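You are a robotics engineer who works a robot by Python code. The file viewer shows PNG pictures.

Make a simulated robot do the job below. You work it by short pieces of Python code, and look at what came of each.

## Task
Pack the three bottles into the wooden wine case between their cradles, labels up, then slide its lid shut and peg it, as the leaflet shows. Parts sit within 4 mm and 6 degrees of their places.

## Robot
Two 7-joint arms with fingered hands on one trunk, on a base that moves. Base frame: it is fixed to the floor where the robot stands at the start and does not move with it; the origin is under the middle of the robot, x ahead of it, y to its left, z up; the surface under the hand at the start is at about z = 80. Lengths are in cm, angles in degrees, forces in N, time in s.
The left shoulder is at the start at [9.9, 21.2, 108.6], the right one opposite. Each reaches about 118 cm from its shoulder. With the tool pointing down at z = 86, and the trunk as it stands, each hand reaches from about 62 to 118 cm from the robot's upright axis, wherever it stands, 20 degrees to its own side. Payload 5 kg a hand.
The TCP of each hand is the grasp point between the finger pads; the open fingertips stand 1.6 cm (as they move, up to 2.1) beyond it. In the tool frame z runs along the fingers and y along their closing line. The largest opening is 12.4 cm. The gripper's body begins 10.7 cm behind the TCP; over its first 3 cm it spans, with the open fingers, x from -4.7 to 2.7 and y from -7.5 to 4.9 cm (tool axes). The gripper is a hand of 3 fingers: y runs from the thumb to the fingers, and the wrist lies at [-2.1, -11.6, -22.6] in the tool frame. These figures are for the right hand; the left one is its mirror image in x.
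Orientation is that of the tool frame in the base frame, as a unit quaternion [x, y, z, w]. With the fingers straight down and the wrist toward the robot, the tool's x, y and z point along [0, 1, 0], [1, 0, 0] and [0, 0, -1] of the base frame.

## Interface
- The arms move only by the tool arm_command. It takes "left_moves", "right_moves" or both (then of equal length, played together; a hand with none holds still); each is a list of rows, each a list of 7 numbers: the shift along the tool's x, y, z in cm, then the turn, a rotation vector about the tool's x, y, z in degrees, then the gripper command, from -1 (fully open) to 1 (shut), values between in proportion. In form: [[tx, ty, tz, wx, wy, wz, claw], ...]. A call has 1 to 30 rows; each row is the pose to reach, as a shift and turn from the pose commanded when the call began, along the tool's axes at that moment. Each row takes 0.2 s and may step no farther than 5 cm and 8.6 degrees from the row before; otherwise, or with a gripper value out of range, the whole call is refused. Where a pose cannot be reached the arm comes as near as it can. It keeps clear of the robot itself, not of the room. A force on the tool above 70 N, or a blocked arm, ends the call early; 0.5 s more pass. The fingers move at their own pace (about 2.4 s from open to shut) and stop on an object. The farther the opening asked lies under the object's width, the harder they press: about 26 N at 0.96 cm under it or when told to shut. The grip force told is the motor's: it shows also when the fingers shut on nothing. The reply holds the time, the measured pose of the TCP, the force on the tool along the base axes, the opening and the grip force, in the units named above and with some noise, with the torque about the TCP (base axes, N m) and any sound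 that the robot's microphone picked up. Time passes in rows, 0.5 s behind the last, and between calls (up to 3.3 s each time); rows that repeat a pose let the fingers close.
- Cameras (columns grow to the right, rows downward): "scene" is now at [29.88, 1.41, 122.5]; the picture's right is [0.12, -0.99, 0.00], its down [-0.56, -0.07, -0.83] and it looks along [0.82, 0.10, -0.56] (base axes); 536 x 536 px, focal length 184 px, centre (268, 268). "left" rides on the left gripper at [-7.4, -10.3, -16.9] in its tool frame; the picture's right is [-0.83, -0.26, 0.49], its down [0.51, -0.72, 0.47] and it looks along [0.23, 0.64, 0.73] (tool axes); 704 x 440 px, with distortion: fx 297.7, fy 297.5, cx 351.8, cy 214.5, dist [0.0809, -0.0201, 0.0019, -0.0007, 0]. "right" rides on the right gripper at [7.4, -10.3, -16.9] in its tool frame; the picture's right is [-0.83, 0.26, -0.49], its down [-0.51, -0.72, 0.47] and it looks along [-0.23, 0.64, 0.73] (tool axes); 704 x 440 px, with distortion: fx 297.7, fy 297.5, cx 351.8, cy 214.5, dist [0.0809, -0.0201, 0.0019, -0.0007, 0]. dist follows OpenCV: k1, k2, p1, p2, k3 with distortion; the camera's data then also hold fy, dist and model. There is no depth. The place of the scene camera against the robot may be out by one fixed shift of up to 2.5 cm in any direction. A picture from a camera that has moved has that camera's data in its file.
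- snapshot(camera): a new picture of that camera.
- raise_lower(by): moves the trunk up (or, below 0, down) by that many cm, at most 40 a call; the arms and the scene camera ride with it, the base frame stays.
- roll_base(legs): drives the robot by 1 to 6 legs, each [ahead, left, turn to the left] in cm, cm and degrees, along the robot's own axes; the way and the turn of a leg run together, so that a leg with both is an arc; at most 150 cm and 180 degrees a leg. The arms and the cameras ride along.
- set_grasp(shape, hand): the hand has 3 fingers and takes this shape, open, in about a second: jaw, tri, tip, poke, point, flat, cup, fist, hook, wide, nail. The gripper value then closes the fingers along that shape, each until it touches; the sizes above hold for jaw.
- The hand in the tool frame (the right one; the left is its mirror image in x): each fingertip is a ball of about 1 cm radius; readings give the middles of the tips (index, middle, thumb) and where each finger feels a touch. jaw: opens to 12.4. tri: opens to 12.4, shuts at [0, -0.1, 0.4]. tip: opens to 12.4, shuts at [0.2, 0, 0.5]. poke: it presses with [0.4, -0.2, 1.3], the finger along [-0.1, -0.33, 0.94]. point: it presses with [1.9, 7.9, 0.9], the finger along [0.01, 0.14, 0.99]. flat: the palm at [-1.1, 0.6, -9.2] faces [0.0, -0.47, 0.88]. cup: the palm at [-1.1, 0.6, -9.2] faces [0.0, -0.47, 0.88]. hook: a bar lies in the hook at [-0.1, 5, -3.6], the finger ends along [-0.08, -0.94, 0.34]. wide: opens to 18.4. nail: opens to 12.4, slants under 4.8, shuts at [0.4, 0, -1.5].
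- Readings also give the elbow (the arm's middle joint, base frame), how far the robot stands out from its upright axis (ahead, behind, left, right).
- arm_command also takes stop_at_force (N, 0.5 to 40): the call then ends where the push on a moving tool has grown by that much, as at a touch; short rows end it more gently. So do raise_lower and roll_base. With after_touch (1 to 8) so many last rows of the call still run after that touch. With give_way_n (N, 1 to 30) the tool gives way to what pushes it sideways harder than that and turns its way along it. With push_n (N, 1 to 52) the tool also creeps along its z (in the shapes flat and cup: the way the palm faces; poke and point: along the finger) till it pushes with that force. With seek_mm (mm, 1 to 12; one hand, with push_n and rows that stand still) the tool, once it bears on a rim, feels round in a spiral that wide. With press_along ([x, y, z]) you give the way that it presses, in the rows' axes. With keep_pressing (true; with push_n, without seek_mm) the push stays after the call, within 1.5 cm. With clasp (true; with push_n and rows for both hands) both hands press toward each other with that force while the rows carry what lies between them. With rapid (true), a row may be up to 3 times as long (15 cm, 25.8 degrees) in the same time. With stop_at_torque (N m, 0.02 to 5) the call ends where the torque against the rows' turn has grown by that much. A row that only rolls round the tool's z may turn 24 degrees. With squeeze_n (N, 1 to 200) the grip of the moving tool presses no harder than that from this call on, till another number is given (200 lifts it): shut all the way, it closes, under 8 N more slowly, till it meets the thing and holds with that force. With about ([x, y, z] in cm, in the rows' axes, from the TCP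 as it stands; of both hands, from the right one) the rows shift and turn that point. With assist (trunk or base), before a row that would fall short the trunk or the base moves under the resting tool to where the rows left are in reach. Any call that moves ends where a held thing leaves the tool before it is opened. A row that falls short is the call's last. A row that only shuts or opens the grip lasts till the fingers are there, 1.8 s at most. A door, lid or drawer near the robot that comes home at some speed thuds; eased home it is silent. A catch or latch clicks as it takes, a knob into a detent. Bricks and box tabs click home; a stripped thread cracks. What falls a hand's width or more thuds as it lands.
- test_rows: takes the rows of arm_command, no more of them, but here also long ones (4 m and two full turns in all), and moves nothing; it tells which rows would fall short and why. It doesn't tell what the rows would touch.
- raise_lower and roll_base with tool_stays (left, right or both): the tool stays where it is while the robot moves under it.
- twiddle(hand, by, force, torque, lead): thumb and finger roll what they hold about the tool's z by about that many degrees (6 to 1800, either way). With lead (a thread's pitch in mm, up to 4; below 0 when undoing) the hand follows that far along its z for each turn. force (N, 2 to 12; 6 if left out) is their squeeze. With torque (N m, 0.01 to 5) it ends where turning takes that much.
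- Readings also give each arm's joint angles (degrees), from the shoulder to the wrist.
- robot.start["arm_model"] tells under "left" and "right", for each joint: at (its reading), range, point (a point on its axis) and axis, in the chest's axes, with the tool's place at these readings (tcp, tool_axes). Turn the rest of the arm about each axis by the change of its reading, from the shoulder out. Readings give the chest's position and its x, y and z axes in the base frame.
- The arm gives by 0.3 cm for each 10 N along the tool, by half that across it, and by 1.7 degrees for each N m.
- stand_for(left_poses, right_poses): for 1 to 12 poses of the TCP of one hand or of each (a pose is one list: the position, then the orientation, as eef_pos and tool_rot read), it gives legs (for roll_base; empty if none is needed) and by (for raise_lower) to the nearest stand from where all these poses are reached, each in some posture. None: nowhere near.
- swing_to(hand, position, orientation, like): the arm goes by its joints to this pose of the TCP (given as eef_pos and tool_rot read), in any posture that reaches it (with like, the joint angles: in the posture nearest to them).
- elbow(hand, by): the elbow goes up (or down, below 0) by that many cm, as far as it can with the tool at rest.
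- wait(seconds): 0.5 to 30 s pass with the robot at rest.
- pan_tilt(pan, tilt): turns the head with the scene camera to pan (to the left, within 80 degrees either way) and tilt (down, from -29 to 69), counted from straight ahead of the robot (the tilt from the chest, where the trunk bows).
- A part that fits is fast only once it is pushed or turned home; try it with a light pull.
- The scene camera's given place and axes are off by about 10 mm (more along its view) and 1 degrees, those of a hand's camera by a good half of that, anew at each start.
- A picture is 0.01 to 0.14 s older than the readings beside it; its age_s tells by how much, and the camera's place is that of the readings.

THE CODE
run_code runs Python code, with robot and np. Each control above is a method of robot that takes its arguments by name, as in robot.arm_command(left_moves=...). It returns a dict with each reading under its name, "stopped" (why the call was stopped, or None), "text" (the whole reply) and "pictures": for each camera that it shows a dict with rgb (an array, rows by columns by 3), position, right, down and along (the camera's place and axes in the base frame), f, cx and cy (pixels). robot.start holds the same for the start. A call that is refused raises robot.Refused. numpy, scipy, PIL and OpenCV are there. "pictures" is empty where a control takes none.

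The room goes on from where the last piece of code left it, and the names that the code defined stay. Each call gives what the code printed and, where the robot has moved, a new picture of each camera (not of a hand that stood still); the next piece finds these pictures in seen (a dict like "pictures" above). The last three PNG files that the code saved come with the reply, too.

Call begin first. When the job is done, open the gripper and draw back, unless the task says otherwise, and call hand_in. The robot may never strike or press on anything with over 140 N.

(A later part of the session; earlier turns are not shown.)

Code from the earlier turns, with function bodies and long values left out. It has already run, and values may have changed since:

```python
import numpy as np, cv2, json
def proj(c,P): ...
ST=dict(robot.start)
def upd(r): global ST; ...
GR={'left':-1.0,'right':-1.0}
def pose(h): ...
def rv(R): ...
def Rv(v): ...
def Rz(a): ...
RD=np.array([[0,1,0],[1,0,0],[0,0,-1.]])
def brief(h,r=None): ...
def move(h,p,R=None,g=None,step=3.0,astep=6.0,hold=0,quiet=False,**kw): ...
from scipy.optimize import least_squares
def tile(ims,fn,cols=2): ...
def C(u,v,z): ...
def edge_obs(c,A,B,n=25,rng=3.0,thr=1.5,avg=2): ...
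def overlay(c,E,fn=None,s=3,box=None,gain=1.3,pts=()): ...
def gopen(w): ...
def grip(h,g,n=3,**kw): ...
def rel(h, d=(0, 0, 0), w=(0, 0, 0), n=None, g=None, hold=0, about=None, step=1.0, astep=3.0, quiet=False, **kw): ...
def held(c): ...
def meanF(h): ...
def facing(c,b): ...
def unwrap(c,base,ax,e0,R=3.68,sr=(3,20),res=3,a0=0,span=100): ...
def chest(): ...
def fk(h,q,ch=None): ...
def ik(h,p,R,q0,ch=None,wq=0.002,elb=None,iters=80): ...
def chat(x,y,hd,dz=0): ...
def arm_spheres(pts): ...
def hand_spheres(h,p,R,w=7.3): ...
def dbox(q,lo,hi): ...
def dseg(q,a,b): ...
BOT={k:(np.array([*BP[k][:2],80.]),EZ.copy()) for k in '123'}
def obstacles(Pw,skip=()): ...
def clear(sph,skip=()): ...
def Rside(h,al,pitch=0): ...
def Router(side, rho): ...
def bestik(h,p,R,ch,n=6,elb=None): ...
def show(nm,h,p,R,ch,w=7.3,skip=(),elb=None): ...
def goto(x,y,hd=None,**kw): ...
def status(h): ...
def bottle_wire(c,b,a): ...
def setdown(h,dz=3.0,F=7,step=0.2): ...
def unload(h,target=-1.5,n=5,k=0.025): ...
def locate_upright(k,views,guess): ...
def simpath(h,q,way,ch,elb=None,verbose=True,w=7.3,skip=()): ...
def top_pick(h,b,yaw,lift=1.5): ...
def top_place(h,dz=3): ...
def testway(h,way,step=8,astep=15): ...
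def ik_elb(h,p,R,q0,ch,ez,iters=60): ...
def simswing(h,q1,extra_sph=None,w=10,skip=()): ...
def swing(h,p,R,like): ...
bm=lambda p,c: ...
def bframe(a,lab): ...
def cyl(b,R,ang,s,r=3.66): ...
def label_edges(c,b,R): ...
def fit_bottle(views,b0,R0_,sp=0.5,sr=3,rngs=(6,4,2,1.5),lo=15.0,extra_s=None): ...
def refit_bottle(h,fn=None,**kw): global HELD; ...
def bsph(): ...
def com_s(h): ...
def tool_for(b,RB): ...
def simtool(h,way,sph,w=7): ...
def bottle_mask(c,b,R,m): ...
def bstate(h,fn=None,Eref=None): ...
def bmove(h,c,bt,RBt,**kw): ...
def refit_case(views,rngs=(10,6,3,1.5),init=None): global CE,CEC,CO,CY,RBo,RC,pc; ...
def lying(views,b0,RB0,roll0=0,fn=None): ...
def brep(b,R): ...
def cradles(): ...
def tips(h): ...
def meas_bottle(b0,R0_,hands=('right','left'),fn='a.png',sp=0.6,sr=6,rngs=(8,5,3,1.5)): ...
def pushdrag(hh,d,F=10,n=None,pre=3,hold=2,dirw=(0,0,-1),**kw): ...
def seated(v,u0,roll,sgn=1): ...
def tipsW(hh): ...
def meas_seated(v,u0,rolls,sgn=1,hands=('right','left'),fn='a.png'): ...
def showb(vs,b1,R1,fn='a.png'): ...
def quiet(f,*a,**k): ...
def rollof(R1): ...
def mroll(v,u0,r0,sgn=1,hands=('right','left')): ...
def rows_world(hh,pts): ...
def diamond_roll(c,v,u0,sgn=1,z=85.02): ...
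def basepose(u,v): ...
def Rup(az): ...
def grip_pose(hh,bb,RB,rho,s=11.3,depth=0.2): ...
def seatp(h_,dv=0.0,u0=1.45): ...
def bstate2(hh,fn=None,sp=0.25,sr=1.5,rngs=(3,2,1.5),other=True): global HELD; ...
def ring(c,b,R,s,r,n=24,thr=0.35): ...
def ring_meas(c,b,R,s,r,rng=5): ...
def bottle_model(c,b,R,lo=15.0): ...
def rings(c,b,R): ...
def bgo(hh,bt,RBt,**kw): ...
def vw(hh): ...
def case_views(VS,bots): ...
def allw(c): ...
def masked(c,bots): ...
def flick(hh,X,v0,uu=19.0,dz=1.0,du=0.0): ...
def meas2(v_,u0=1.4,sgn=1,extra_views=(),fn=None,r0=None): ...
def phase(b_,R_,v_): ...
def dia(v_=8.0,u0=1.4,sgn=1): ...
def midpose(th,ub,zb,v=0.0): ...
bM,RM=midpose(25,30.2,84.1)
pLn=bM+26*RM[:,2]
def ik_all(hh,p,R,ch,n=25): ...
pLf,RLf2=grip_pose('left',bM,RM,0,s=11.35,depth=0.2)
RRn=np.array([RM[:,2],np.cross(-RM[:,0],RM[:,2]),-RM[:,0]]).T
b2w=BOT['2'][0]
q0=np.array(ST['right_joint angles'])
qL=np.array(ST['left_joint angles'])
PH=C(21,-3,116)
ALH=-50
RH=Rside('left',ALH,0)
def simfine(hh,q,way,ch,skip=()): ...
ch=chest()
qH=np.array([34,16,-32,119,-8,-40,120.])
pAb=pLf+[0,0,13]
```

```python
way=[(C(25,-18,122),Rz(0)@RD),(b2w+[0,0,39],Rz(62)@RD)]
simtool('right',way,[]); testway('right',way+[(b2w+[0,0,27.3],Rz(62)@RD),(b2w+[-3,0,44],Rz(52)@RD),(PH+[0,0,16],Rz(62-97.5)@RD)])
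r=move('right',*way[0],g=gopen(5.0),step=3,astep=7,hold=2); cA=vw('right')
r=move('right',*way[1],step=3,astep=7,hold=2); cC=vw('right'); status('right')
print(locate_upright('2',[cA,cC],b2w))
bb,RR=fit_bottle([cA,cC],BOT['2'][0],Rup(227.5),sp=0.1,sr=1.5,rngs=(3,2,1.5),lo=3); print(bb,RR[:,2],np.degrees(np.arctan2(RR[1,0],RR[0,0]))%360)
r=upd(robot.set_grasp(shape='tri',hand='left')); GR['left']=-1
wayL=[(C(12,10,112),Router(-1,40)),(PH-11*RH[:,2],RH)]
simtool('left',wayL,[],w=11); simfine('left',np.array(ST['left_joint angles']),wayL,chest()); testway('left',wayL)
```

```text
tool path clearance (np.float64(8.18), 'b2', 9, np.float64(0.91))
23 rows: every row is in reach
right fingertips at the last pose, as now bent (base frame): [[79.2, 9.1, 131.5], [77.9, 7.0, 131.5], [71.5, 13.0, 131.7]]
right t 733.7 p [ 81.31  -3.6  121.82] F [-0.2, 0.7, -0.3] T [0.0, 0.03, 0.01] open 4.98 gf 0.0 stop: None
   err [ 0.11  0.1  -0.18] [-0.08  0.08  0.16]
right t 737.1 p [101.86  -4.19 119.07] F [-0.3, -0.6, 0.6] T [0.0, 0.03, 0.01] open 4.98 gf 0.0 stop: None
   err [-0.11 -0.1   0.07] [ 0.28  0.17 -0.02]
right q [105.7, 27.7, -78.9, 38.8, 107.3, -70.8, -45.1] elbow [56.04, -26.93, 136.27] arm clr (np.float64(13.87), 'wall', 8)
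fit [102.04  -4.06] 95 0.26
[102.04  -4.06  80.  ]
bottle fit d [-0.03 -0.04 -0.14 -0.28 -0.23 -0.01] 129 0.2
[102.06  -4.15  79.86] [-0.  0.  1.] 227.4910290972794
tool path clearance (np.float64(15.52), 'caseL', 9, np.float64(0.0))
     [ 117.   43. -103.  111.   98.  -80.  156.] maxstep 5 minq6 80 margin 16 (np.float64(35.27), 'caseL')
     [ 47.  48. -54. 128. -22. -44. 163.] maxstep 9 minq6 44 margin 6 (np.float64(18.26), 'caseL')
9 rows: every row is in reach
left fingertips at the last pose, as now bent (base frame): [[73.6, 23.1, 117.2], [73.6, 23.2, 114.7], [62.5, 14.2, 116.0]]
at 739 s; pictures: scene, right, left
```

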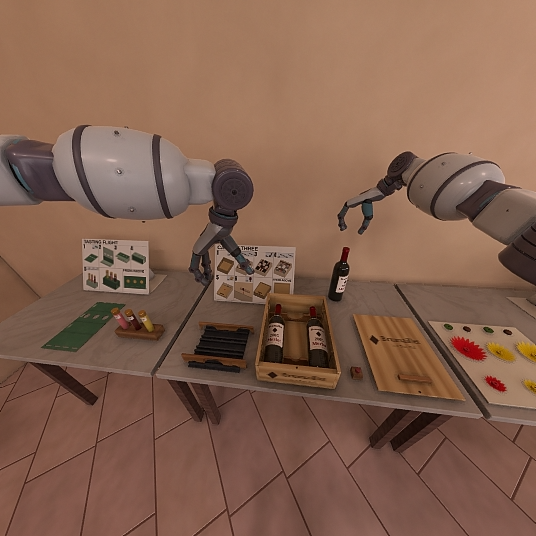

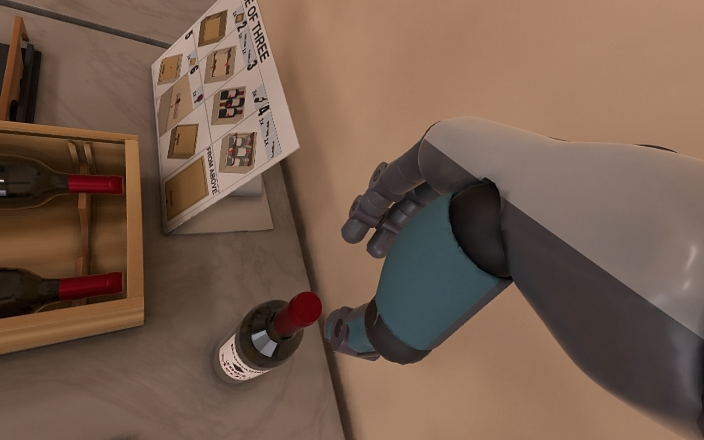

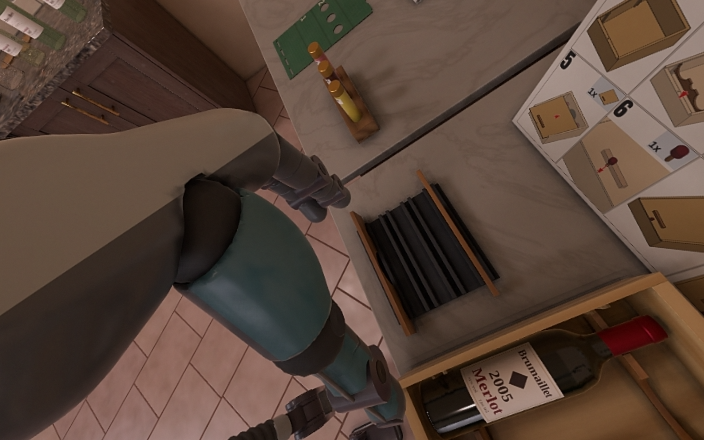

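```python
for p_,R_ in wayL: r=move('left',p_,R_,g=gopen(10.5),step=3,astep=6,hold=1); status('left')
wayB=[(C(18,-6,114),Rside('left',-55,35)),(pAb,RLf2)]
simfine('left',np.array(ST['left_joint angles']),[(PH,RH)]+wayB+[(pLf,RLf2)],chest(),skip=('b2',)); testway('left',[(PH,RH)]+wayB+[(pLf,RLf2)])
b2w=np.array([102.03,-4.08,80.])
top_pick('right',b2w,62,lift=1.5)
print(ST['right_touch'],ST['right_opening'],ST['right_grip_force'])
```

```text
left t 742.6 p [ 64.07  22.12 112.02] F [-0.2, 0.7, -0.4] T [-0.01, 0.01, -0.01] open 10.61 gf 0.1 stop: None
   err [-0.07  0.09  0.02] [0.26 0.   0.03]
left q [116.7, 42.9, -102.4, 110.9, 97.9, -80.5, 156.2] elbow [34.82, 62.42, 141.56] arm clr (np.float64(35.38), 'caseL', 8)
left t 746.5 p [ 67.89  18.95 116.1 ] F [0.4, 0.0, 1.0] T [0.03, -0.01, -0.02] open 10.61 gf 0.1 stop: None
   err [-0.03 -0.01  0.1 ] [-0.04  0.11 -0.12]
left q [56.1, 51.3, -64.8, 128.5, -26.1, -47.3, 172.3] elbow [20.11, 65.45, 111.52] arm clr (np.float64(18.2), 'caseL', 8)
     [ 51.  33. -54. 119. -20. -46. 154.] maxstep 8 minq6 46 margin 8 (np.float64(13.17), 'caseL')
     [ 67.  31. -61. 122.  15. -74. 121.] maxstep 8 minq6 46 margin 8 (np.float64(21.49), 'caseL')
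     [ 87.  21. -74.  66. 114. -83. -42.] maxstep 13 minq6 30 margin 8 (np.float64(19.17), 'leaf')
     [ 80.  18. -75.  57. 111. -79. -51.] maxstep 13 minq6 30 margin 8 (np.float64(8.84), 'caseB')
15 rows: every row is in reach
left fingertips at the last pose, as now bent (base frame): [[73.4, 6.9, 89.1], [75.6, 7.3, 88.0], [72.6, 19.4, 88.6]]
right t 752.0 p [101.91  -4.11 107.33] F [-0.3, -0.3, -0.4] T [0.0, 0.01, 0.01] open 4.98 gf 0.2 stop: None
   err [-0.05  0.1   0.03] [ 0.14  0.08 -0.02]
right t 754.9 p [101.9   -4.02 107.52] F [1.1, 0.7, 0.8] T [0.05, -0.05, -0.02] open 1.71 gf 26.1 stop: None
[[0.93, 1.11, 0.61], [-0.82, 1.23, 0.51], [0.03, -1.39, 0.25]]
right t 757.6 p [101.9   -4.15 108.81] F [0.1, 0.2, -12.3] T [0.0, 0.01, -0.01] open 1.58 gf 25.7 stop: None
[0.07, -0.13, -12.11]
[[0.89, 1.15, 0.53], [-0.82, 1.22, 0.5], [-0.01, -1.4, 0.42]] 1.58 25.7
at 758 s; pictures: scene, right, left
```

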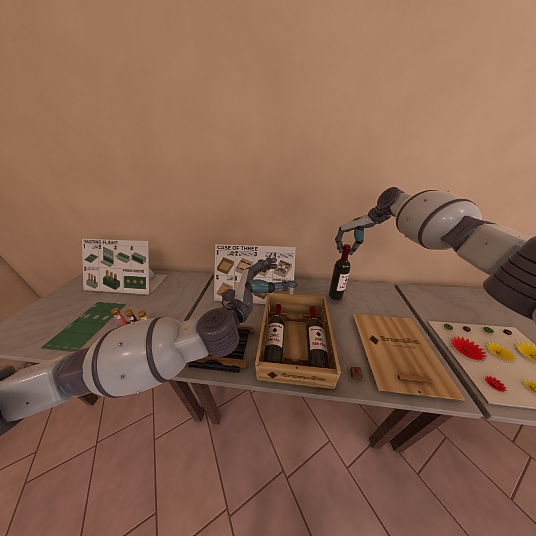

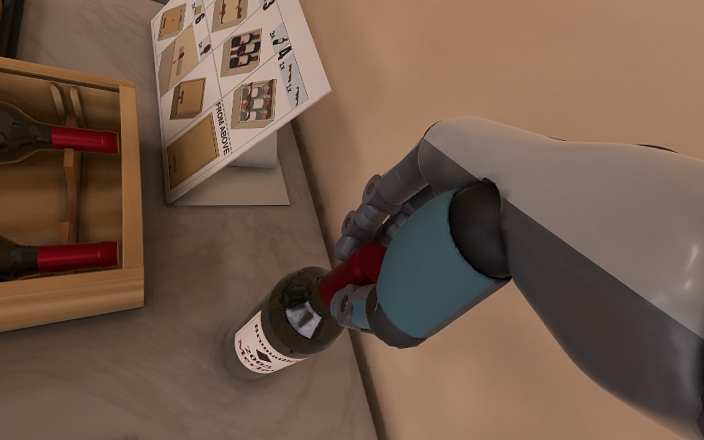

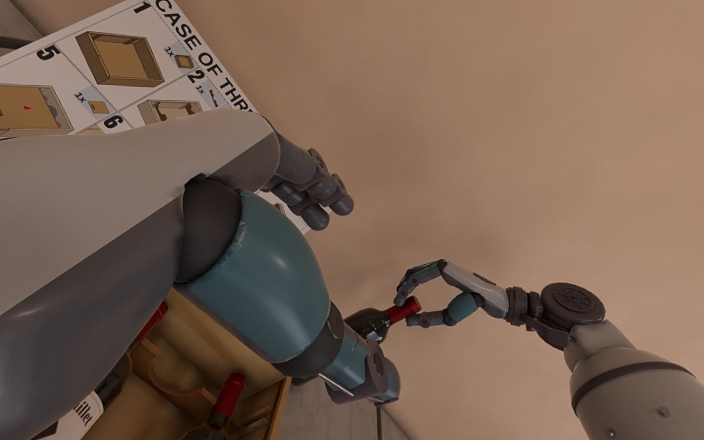

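```python
del BOT['2']
r=upd(robot.elbow(hand='left',by=-13)); status('left')
pR=PH+[0,0,27.3-11.3]
way=[(b2w+[-3,0,43],Rz(52)@RD),(pR,Rz(62-97.5)@RD)]
for p_,R_ in way:
    r=move('right',p_,R_,step=2.5,astep=6,hold=0 if p_ is not pR else 3)
    assert not r['stopped']
status('right'); print(ST['right_touch'],meanF('right'))
cL=vw('left'); cR=vw('right')
pr,Rr_=pose('right')
bb,RB=fit_bottle([cL,cR],pr+[0,0,-27.4],Rup(130),sp=0.4,sr=3,rngs=(8,5,3,1.5),lo=3)
print(bb,RB[:,2],np.degrees(np.arctan2(RB[1,0],RB[0,0]))%360, 'COM',bb+11.35*RB[:,2],PH)
tile([overlay(c,bottle_wire(c,bb,RB[:,2])+label_edges(c,bb,RB),None,2) for c in (cL,cR)],'a.png',1)
```

```text
left q [33.8, 38.4, -37.3, 128.3, -13.1, -39.6, 142.8] elbow [14.04, 57.08, 98.96] arm clr (np.float64(18.07), 'caseL', 8)
right t 761.6 p [ 99.08  -4.1  123.27] F [0.5, 0.2, -11.6] T [0.07, -0.03, 0.01] open 1.58 gf 26.9 stop: None
   err [ 0.05 -0.02  0.27] [-0.07  0.15 -0.07]
right t 765.9 p [ 75.07  10.58 131.73] F [1.4, -0.6, -11.9] T [-0.06, 0.01, 0.01] open 1.53 gf 25.6 stop: None
   err [ 0.08  0.05 -0.27] [-0.1  -0.31  0.17]
right q [129.9, 27.1, -98.7, 98.5, 77.7, -104.2, 109.5] elbow [51.97, -27.17, 153.26] arm clr (np.float64(42.49), 'wall', 8)
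[[1.0, 1.07, 0.47], [-0.74, 1.19, 0.6], [0.06, -1.47, 0.37]] [-0.23, 0.05, -12.29]
bottle fit d [ 0.18 -0.16 -0.14 -0.37 -0.37 -1.23] 125 0.28
[ 75.33  10.34 104.19] [-0.01  0.01  1.  ] 128.77364945842163 COM [ 75.26  10.41 115.54] [ 74.99  10.53 116.  ]
at 766 s; pictures: scene, right, a.png
```

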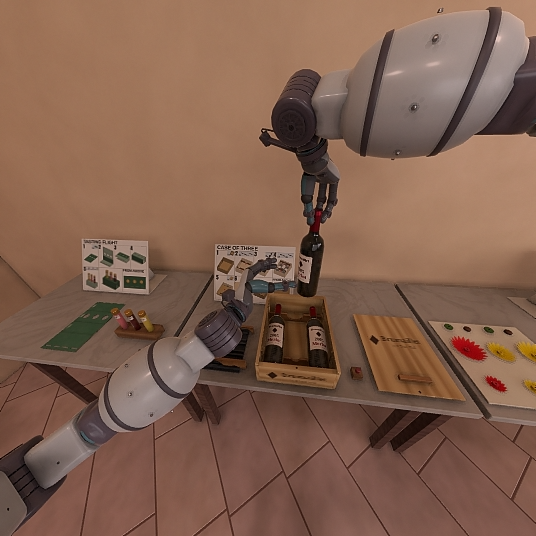

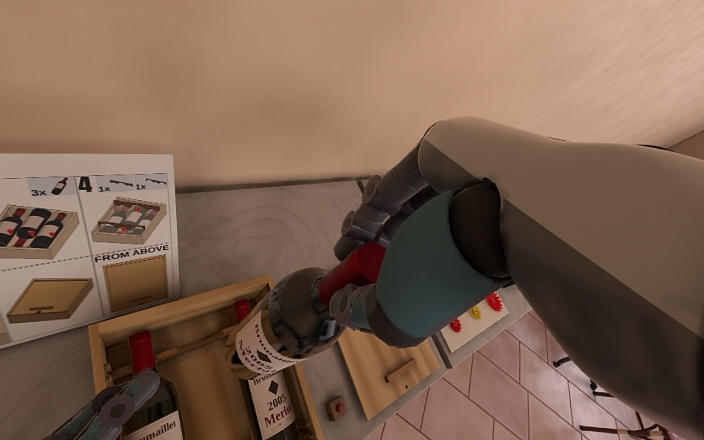

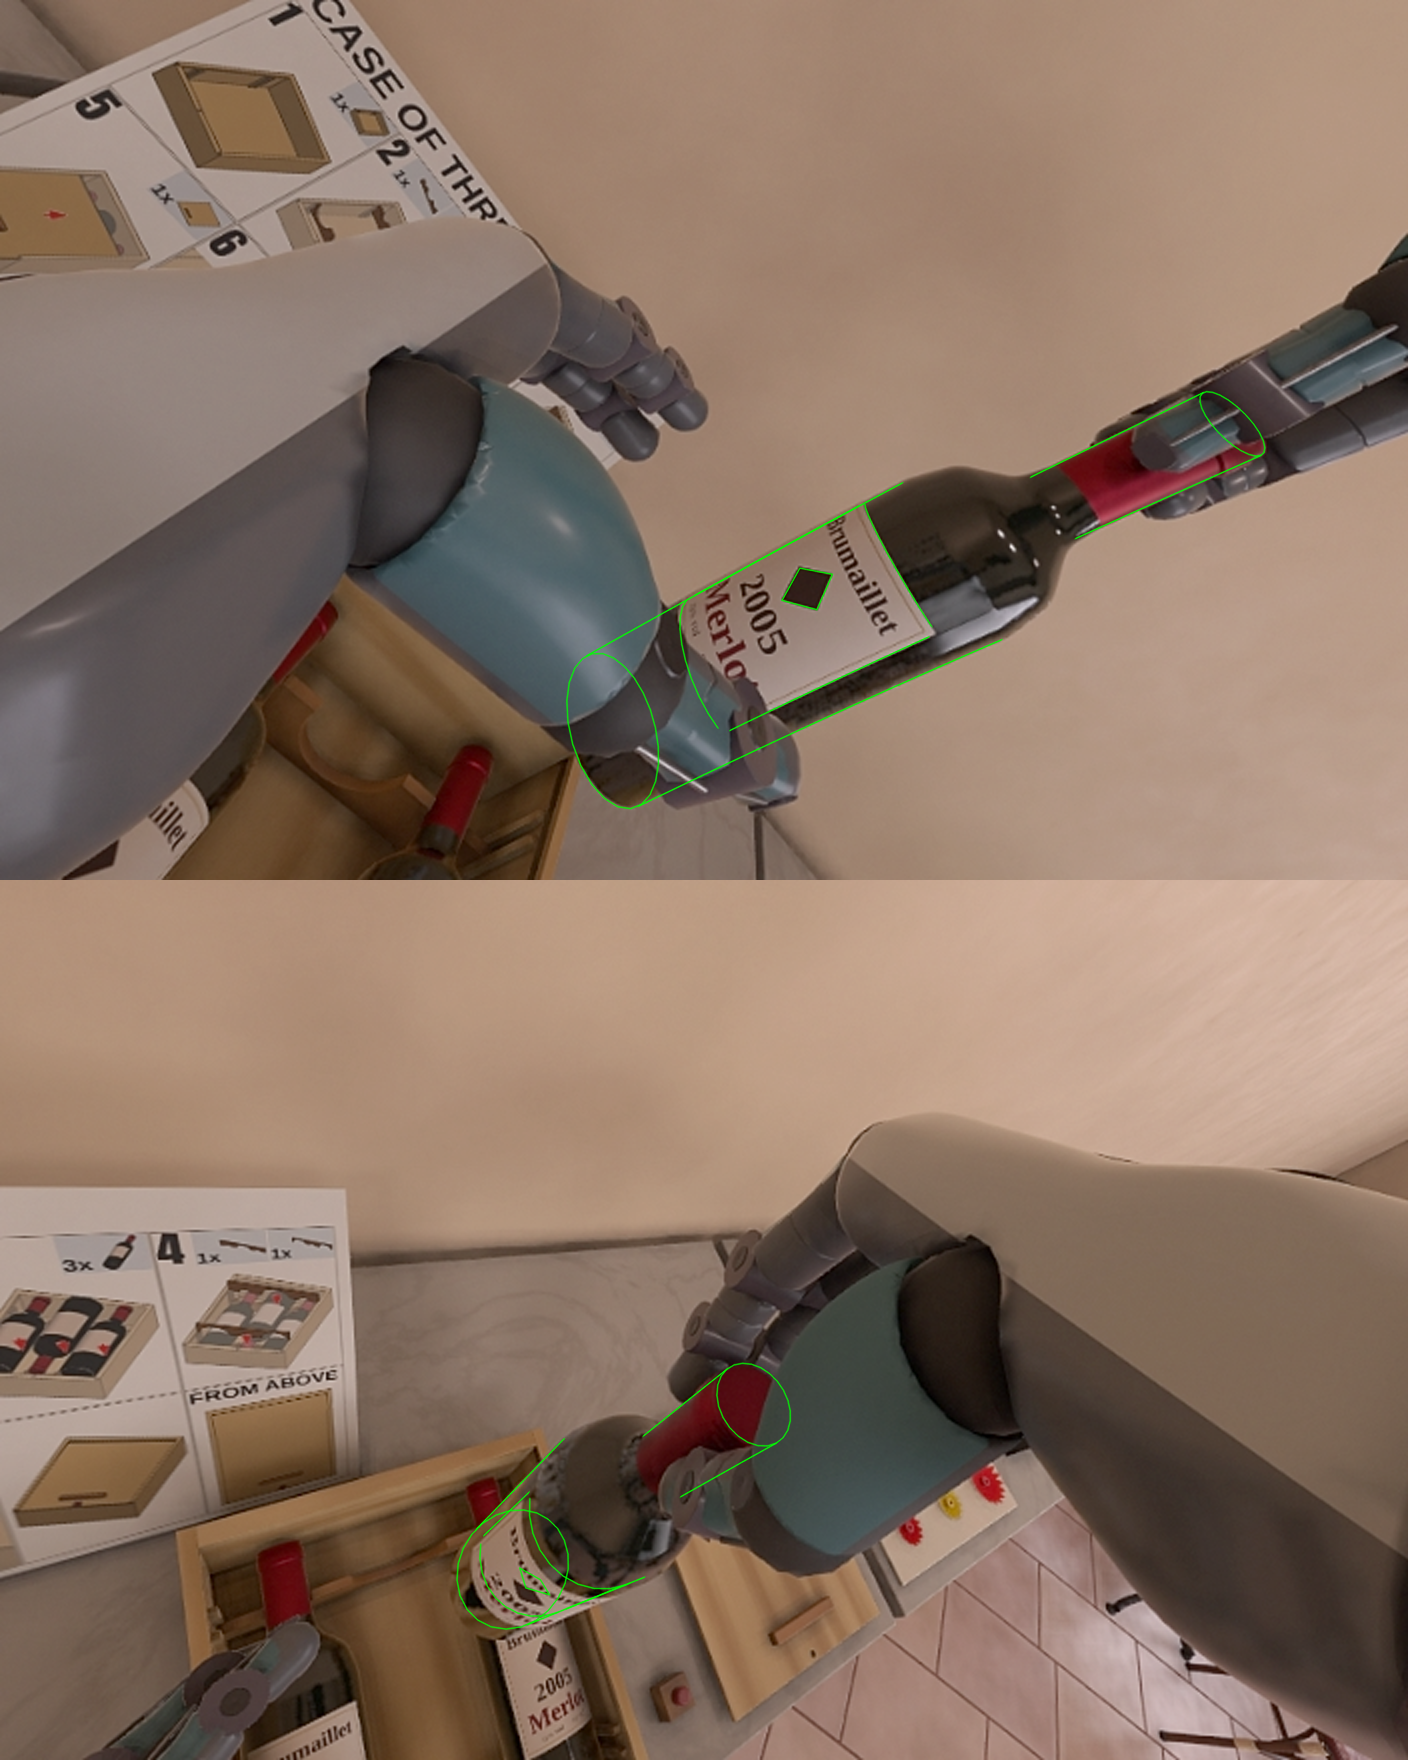

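```python
pg,Rg=grip_pose('left',bb,RB,0,s=11.3,depth=0.2)
r=move('left',pg-6*Rg[:,2],Rg,step=1.5,astep=3)
r=move('left',pg,Rg,step=0.7,hold=2,stop_at_force=4)
cL=vw('left'); cR=vw('right')
def intool(hh,bb,RB):
    pl,Rl=pose(hh); print('in tool: COM',Rl.T@(bb+11.35*RB[:,2]-pl),'axis',np.degrees(Rl.T@RB[:,2]),'label %.1f'%np.degrees(np.arctan2(-(Rl.T@RB[:,0])[1],-(Rl.T@RB[:,0])[2])))
b_l,R_l=fit_bottle([cL],bb,RB,sp=0.3,sr=2,rngs=(5,3,1.5),lo=3); intool('left',b_l,R_l)
b_r,R_r=fit_bottle([cR],bb,RB,sp=0.3,sr=2,rngs=(7,5,3,1.5),lo=3); intool('left',b_r,R_r)
bb,RB=fit_bottle([cL,cR],b_r,R_r,sp=0.3,sr=2,rngs=(7,5,3,1.5),lo=3); intool('left',bb,RB)
tile([overlay(c,bottle_wire(c,bb,RB[:,2])+label_edges(c,bb,RB),None,2) for c in (cL,cR)],'a.png',1)
```

```text
left t 767.7 p [ 71.11  15.32 115.49] F [0.1, 0.8, 0.2] T [-0.03, -0.01, -0.05] open 10.61 gf 0.1 stop: None
   err [-0.26  0.07  0.06] [-0.27 -0.22  0.49]
left t 770.9 p [ 75.1   10.73 115.48] F [-0.8, 0.0, 0.0] T [0.05, 0.0, 0.0] open 10.61 gf 0.0 stop: None
   err [-0.03  0.16 -0.01] [ 0.09  0.15 -0.24]
bottle fit d [-0.24  0.32 -0.04  0.69 -0.22  1.7 ] 79 0.26
in tool: COM [-0.02 -0.06 -0.06] axis [-57.29  -0.68   0.25] label 1.9
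bottle fit d [-0.42  0.57  0.22  1.16  0.7   0.14] 51 0.29
in tool: COM [-0.28 -0.05 -0.37] axis [-57.28  -0.24   1.19] label 0.4
bottle fit d [ 0.19 -0.24 -0.26 -0.49 -0.72  1.9 ] 114 0.34
in tool: COM [-0.02 -0.04 -0.06] axis [-57.29  -0.48   0.37] label 2.3
at 771 s; pictures: scene, left, a.png
```

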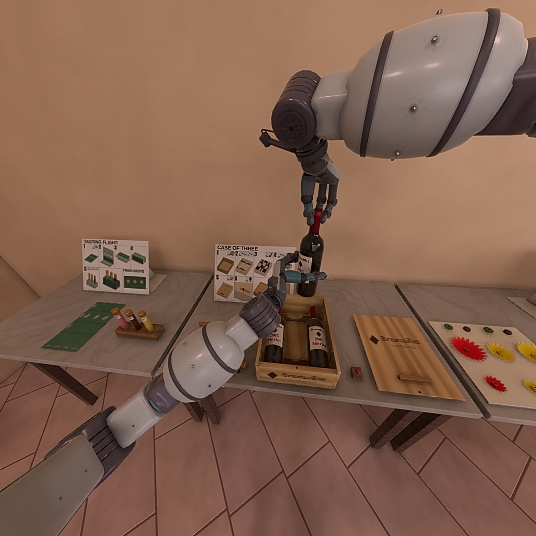

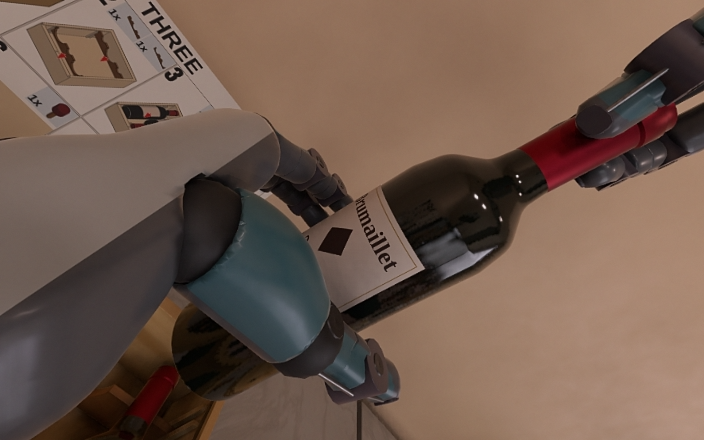

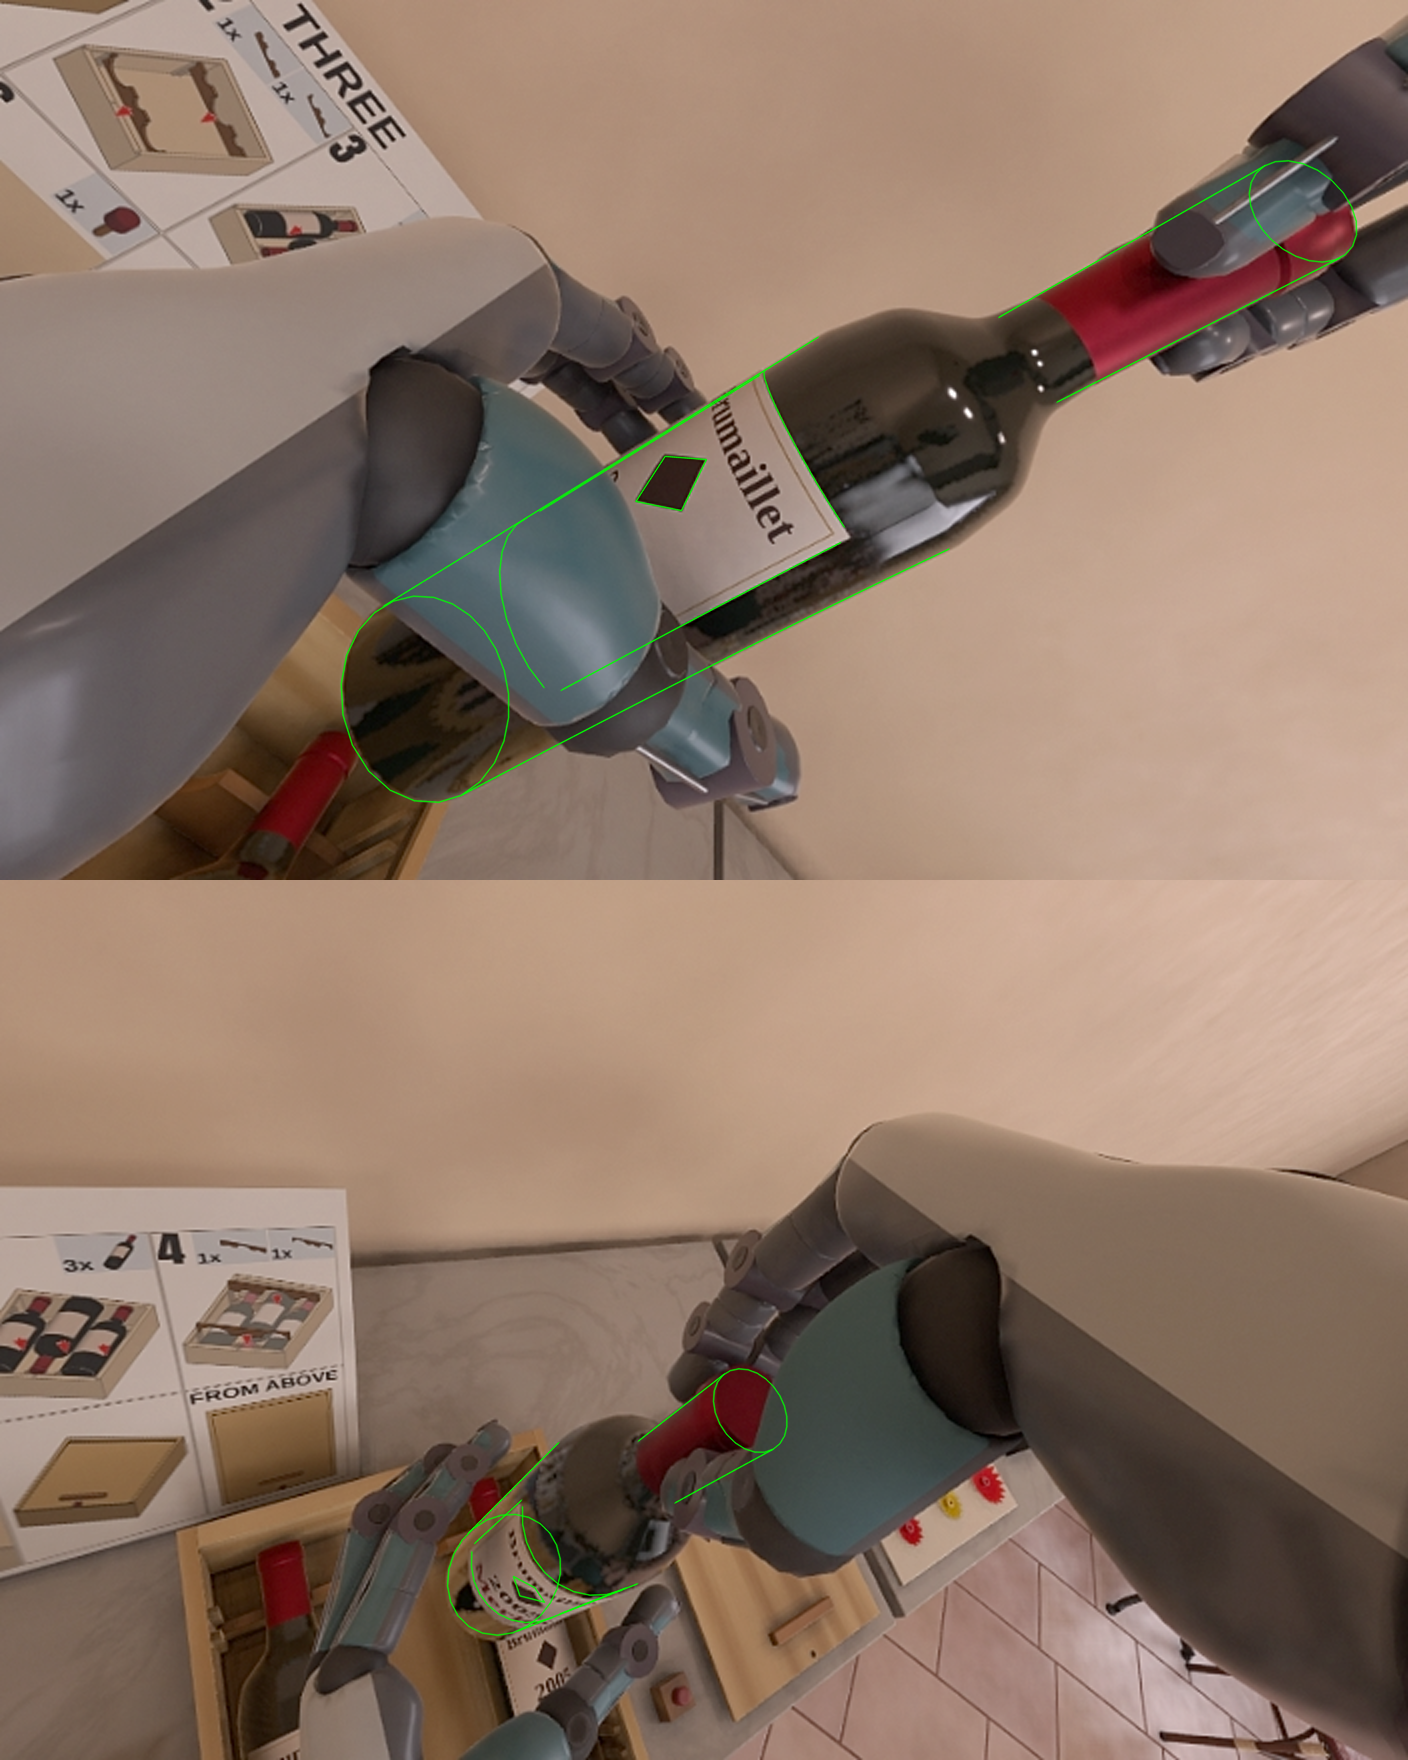

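```python
pl,Rl=pose('left')
r=rel('left',Rl@np.array([0,0.2,-0.12]),hold=1)
r=grip('left',1,4,squeeze_n=200); r=upd(robot.wait(seconds=0.8)); brief('left'); print(ST['left_touch'],ST['left_fingertips'])
assert ST['left_grip_force']>22 and all(t_ is not None for t_ in ST['left_touch'])
cL=vw('left'); bb,RB=fit_bottle([cL],bb,RB,sp=0.2,sr=1.5,rngs=(4,3,1.5),lo=3); intool('left',bb,RB)
pl,Rl=pose('left'); HELD=dict(p=Rl.T@(bb-pl),R=Rl.T@RB)
r=grip('right',gopen(5.5),4); print(ST['right_opening'],ST['right_force'],ST['left_force'],ST['left_touch'])
r=rel('right',[0,0,7],step=1.5,stop_at_force=5); print(ST['left_force']); assert not r['stopped']
r=move('right',C(10,-30,128),Rz(25)@RD,step=4,astep=8); status('right'); print(ST['left_force'])
c=refit_bottle('left','a.png',rngs=(4,3,1.5),sp=0.3,sr=1.5,lo=3)
pT,RT=tool_for(*midpose(27,29.0,96.5))
wayB=[(C(18,-6,115),Rside('left',-55,35)),(pT,RT)]
simtool('left',wayB,bsph(),w=6.8); simfine('left',np.array(ST['left_joint angles']),wayB,chest()); testway('left',wayB+[(pT-[0,0,12.5],RT)])
```

```text
left t 771.4 p [ 75.18  10.79 115.52] F [0.0, -0.7, -0.4] T [0.04, 0.0, 0.03] open 10.61 gf 0.0 stop: None
left t 774.8 p [ 75.21  10.81 115.51] F [1.2, 0.6, -0.1] T [0.0, 0.05, -0.04] open 6.23 gf 26.2 stop: None
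[[-1.37, 3.18, 0.21], [1.16, 3.16, 0.04], [0.01, -3.92, 0.56]] [[-1.3, 3.75, 0.5], [1.25, 3.83, 0.49], [0.01, -4.69, 0.33]]
bottle fit d [-0.19 -0.12  0.02 -0.2   0.51  1.3 ] 76 0.25
in tool: COM [-0.01 -0.41 -0.09] axis [-57.29  -0.02   0.39] label 3.6
5.42 [0.2, -0.5, -0.4] [-0.2, 0.9, -6.2] [[-1.19, 3.01, 0.2], [1.26, 3.09, 0.16], [0.1, -4.01, 0.46]]
right t 780.3 p [ 74.94  10.64 138.75] F [-0.7, -0.3, 0.1] T [-0.02, 0.01, -0.02] open 5.42 gf 0.1 stop: None
[0.3, -1.0, -12.2]
right t 783.2 p [ 67.97 -18.04 128.04] F [0.6, 0.9, -0.1] T [0.0, -0.01, -0.03] open 5.42 gf 0.0 stop: None
   err [-0.2  -0.22  0.04] [ 0.32  0.07 -0.25]
right q [134.9, 75.6, -103.3, 119.8, 86.7, -68.0, 30.7] elbow [30.08, -57.58, 141.76] arm clr (np.float64(53.49), 'wall', 8)
[0.4, 0.2, -12.8]
bottle fit d [ 0.   -0.05 -0.15 -2.26 -0.92 -0.25] 28 0.24
  in tool: s12 point [-0.51 -0.45 -0.04] axis [-57.26   0.68  -1.95] label ang 3.4
tool path clearance (np.float64(3.55), 'caseB', 20, np.float64(1.0))
     [ 61.  28. -53. 123.  14. -76. 114.] maxstep 5 minq6 45 margin 21 (np.float64(18.83), 'rack')
     [ 84.  20. -70.  67. 108. -87. -40.] maxstep 10 minq6 40 margin 21 (np.float64(19.89), 'leaf')
14 rows: every row is in reach
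left fingertips at the last pose, as now bent (base frame): [[71.5, 9.0, 89.0], [73.7, 9.2, 88.0], [71.7, 17.4, 89.0]]
at 783 s; pictures: scene, right, left, a.png
```

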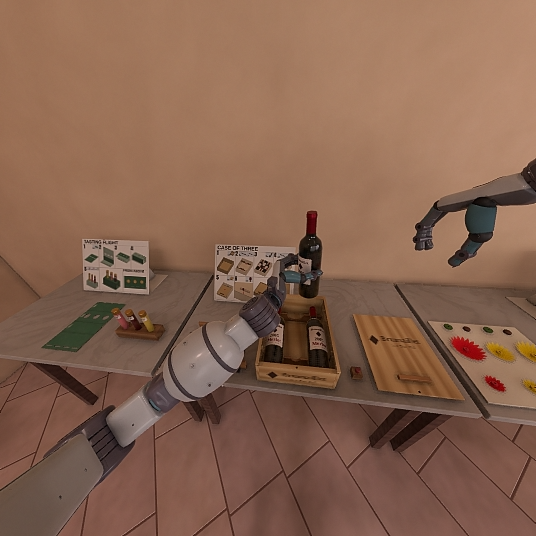

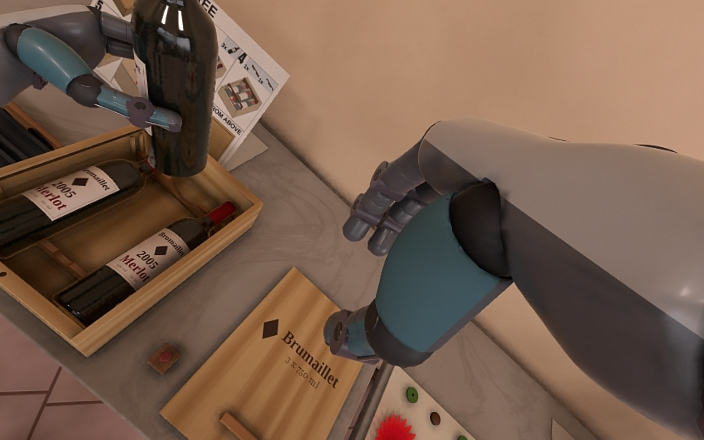

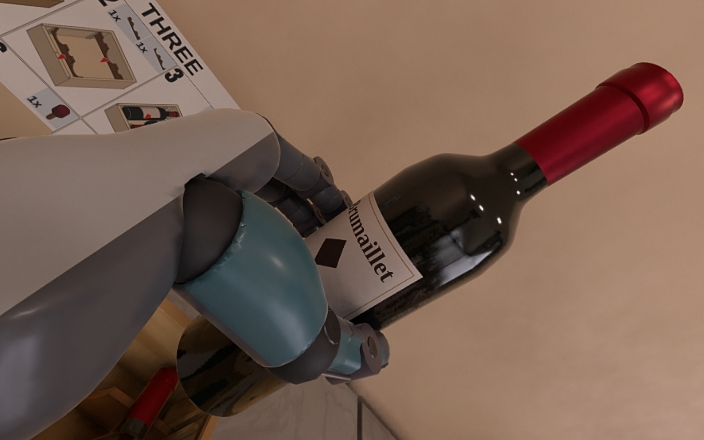

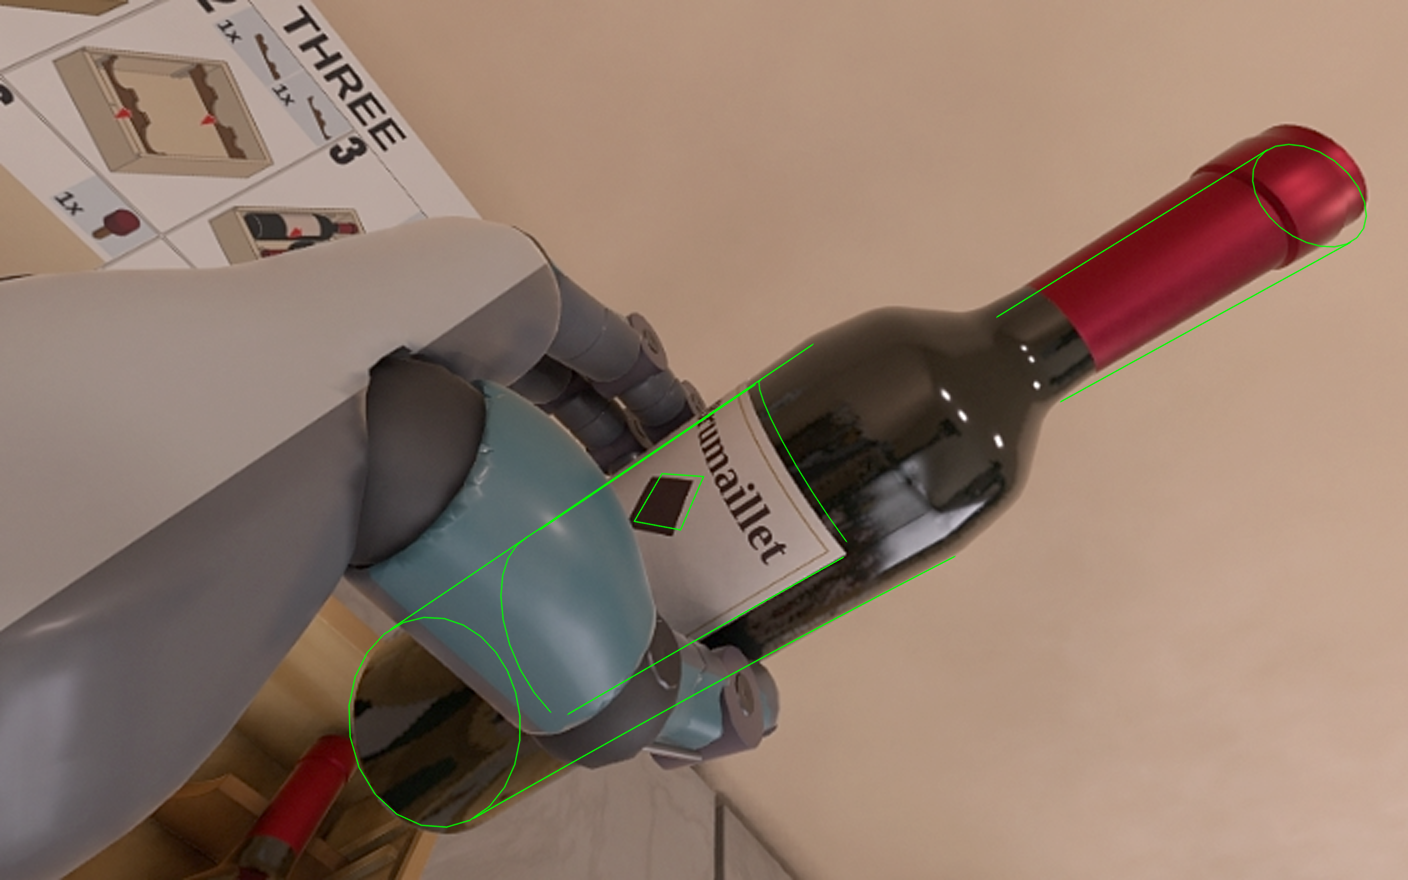

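```python
c=bstate2('left','a.png',sp=0.4,sr=3,rngs=(12,8,5,3,1.5))
r=upd(robot.set_grasp(shape='tip',hand='right')); GR['right']=-1
print(ST['left_touch'])
```

```text
bottle fit d [-0.01 -0.02  0.01 -1.12  0.43  0.52] 82 0.27
  in tool: s12 point [-0.53 -0.47 -0.03] axis [-57.21   1.69  -2.56] label ang 3.9
  base [ 20.84  -3.6  104.16] tip [ 20.76  -1.92 133.87] at cradles [ 20.83  -3.35 108.56] [ 20.78  -2.17 129.42] label roll (toward left) 93.3
[[-1.21, 2.91, 0.25], [1.28, 3.0, 0.27], [0.08, -3.98, 0.39]]
at 784 s; pictures: scene, right, a.png
```

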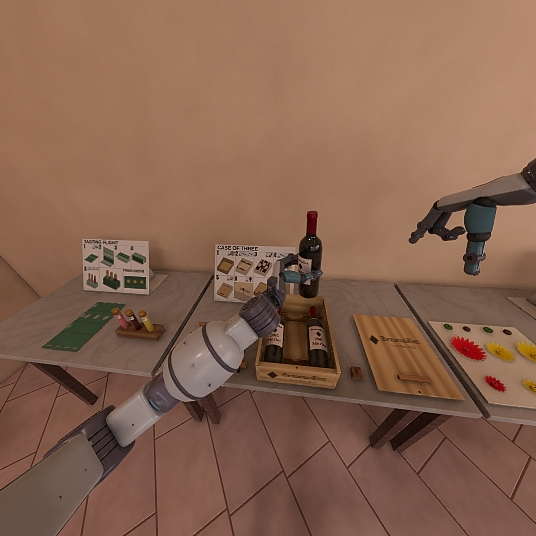

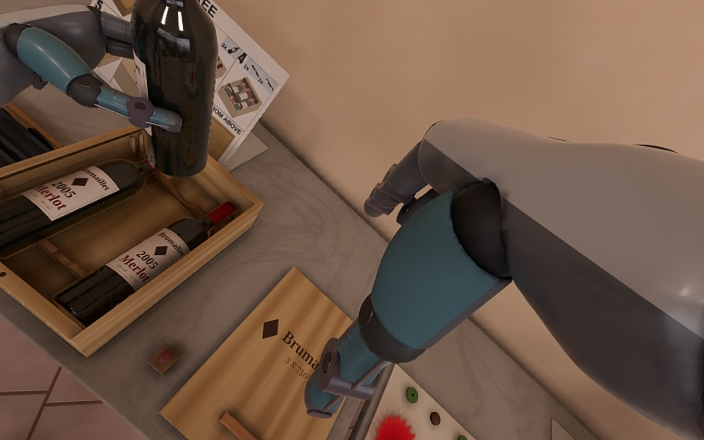

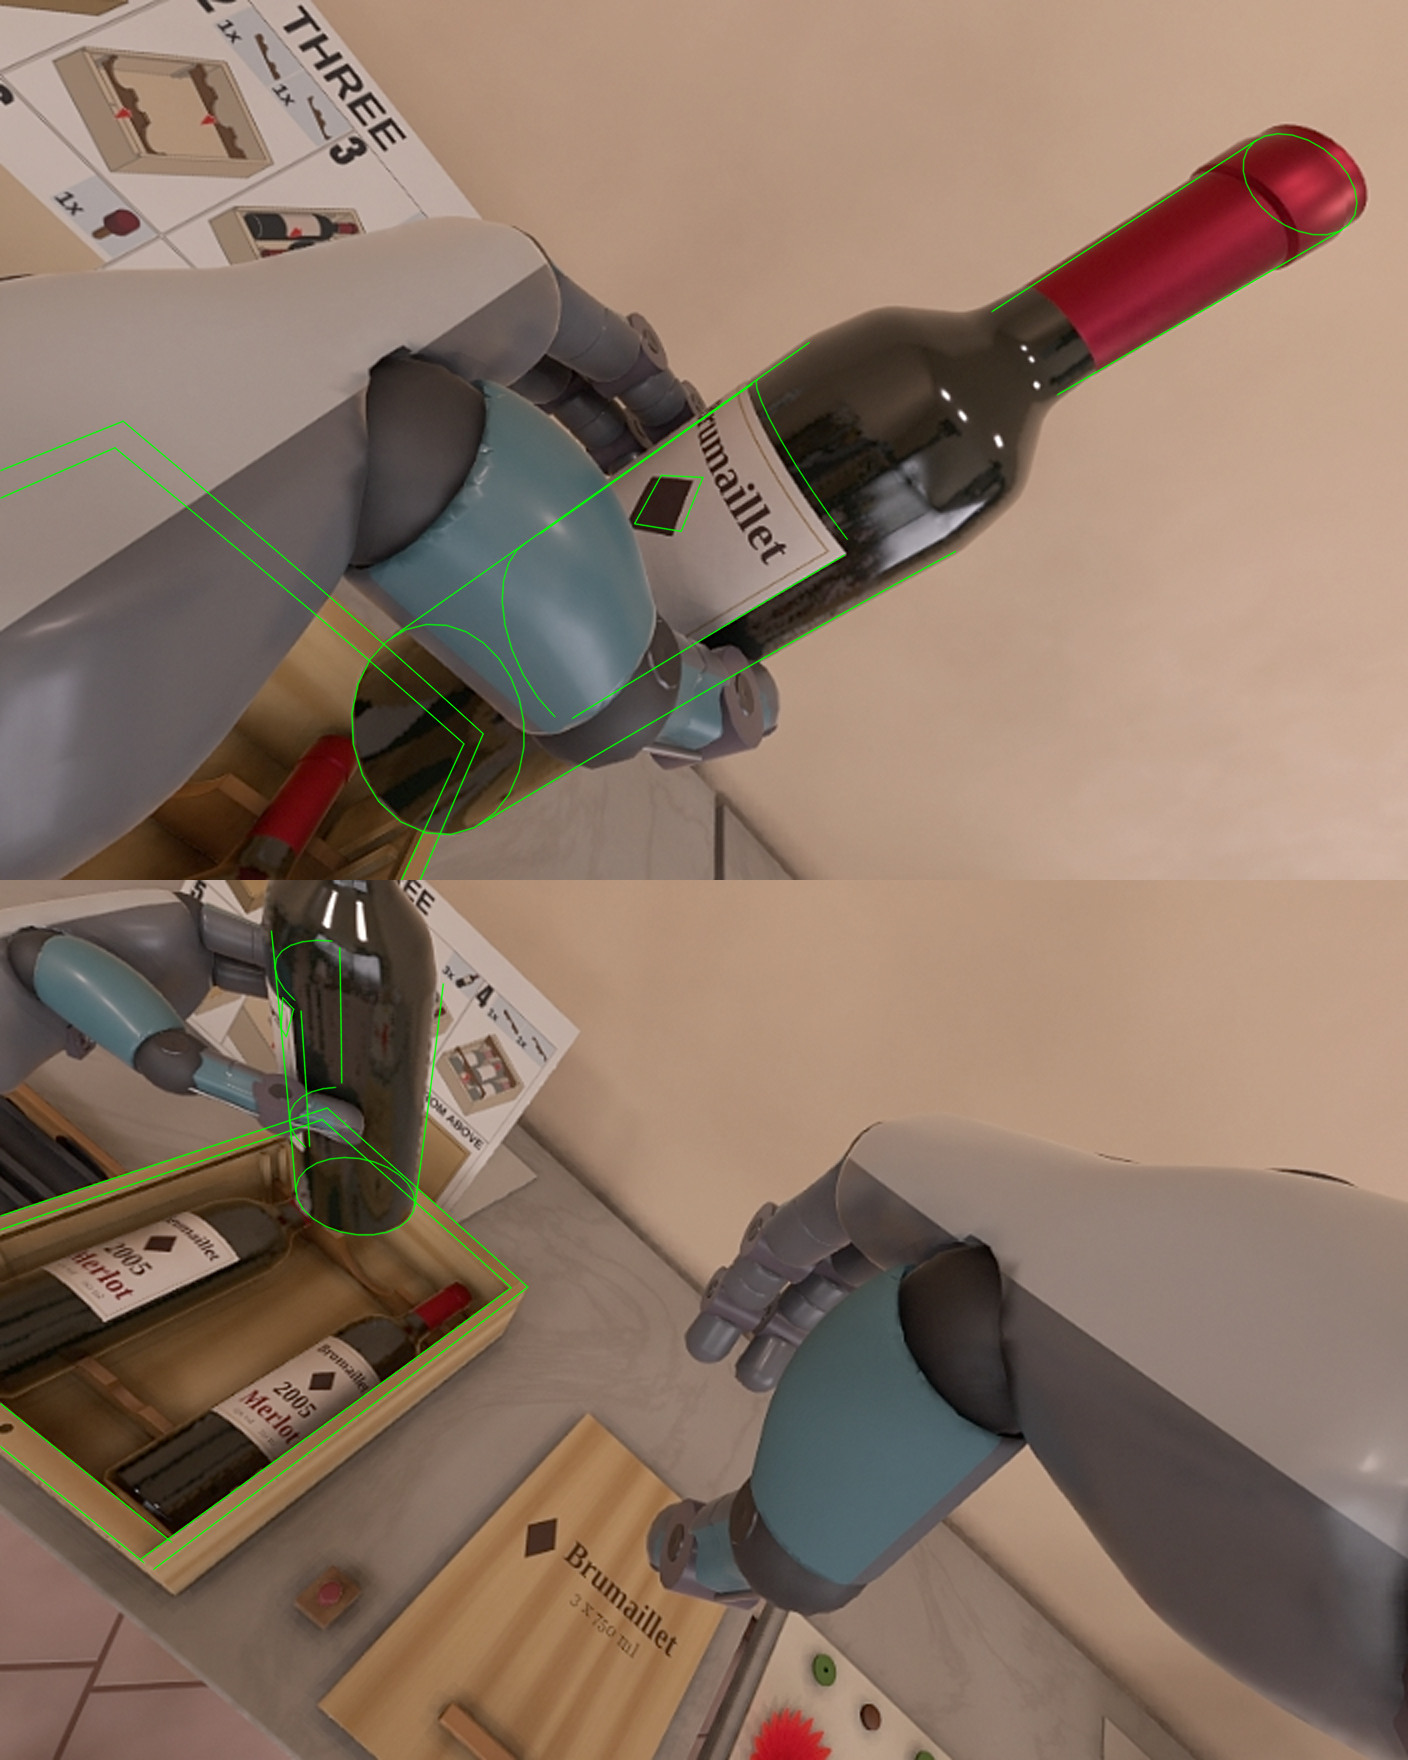

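```python
def fit_bottle(views,b0,R0_,sp=0.5,sr=3,rngs=(6,4,2,1.5),lo=3.0,extra_s=None):
    d=np.zeros(6); ctr=b0+12*R0_[:,2]
    def P_(q): R=Rv(q[3:])@R0_; return ctr+q[:3]-12*R[:,2],R
    for rng in rngs:
        obs=[]; b,R=P_(d); sc=max(0.7,rng/2.0)
        for c in views:
            for ei,(A,B) in enumerate(bottle_model(c,b,R,lo)):
                if ei>=4:
                    m=(A+B)/2; n=m-b-((m-b)@R[:,2])*R[:,2]; v=c['position']-m
                    if n@v/np.linalg.norm(n)/np.linalg.norm(v)<0.3: continue
                o=edge_obs(c,A,B,int(np.clip(np.linalg.norm(B-A)*3,2,12)),rng if ei<4 else min(rng,7),thr=3 if ei<4 else 8,avg=1)
                if o: obs.append((c,ei,np.array([a[0] for a in o]),np.array([a[1] for a in o]),np.array([a[2] for a in o])))
        def f(q):
            b,R=P_(q); Ms={id(c):bottle_model(c,b,R,lo) for c in views}
            e=np.concatenate([np.sum((np.atleast_2d(proj(c,Ms[id(c)][ei][0]+(Ms[id(c)][ei][1]-Ms[id(c)][ei][0])*t[:,None]))-uv)*nr,1) for c,ei,t,uv,nr in obs])
            e=np.sign(e)*sc*np.sqrt(np.log1p((e/sc)**2))
            return np.r_[e/0.7,q[:3]/sp,q[3:]/sr]
        res=least_squares(f,d); d=res.x
    print('bottle fit d',d,len(res.fun),np.median(np.abs(res.fun*0.7)).round(2)); return P_(d)
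c=bstate2('left','a.png',sp=0.4,sr=3,rngs=(10,8,5,3,1.5))
```

```text
bottle fit d [-0.07  0.01 -0.22 -0.11 -1.   -0.35] 102 0.41
  in tool: s12 point [-0.31 -0.52 -0.09] axis [-57.19   1.    -3.27] label ang 3.5
  base [ 20.98  -3.63 103.96] tip [ 20.4   -1.81 133.65] at cradles [ 20.89  -3.36 108.35] [ 20.49  -2.09 129.21] label roll (toward left) 94.2
at 784 s; pictures: a.png
```

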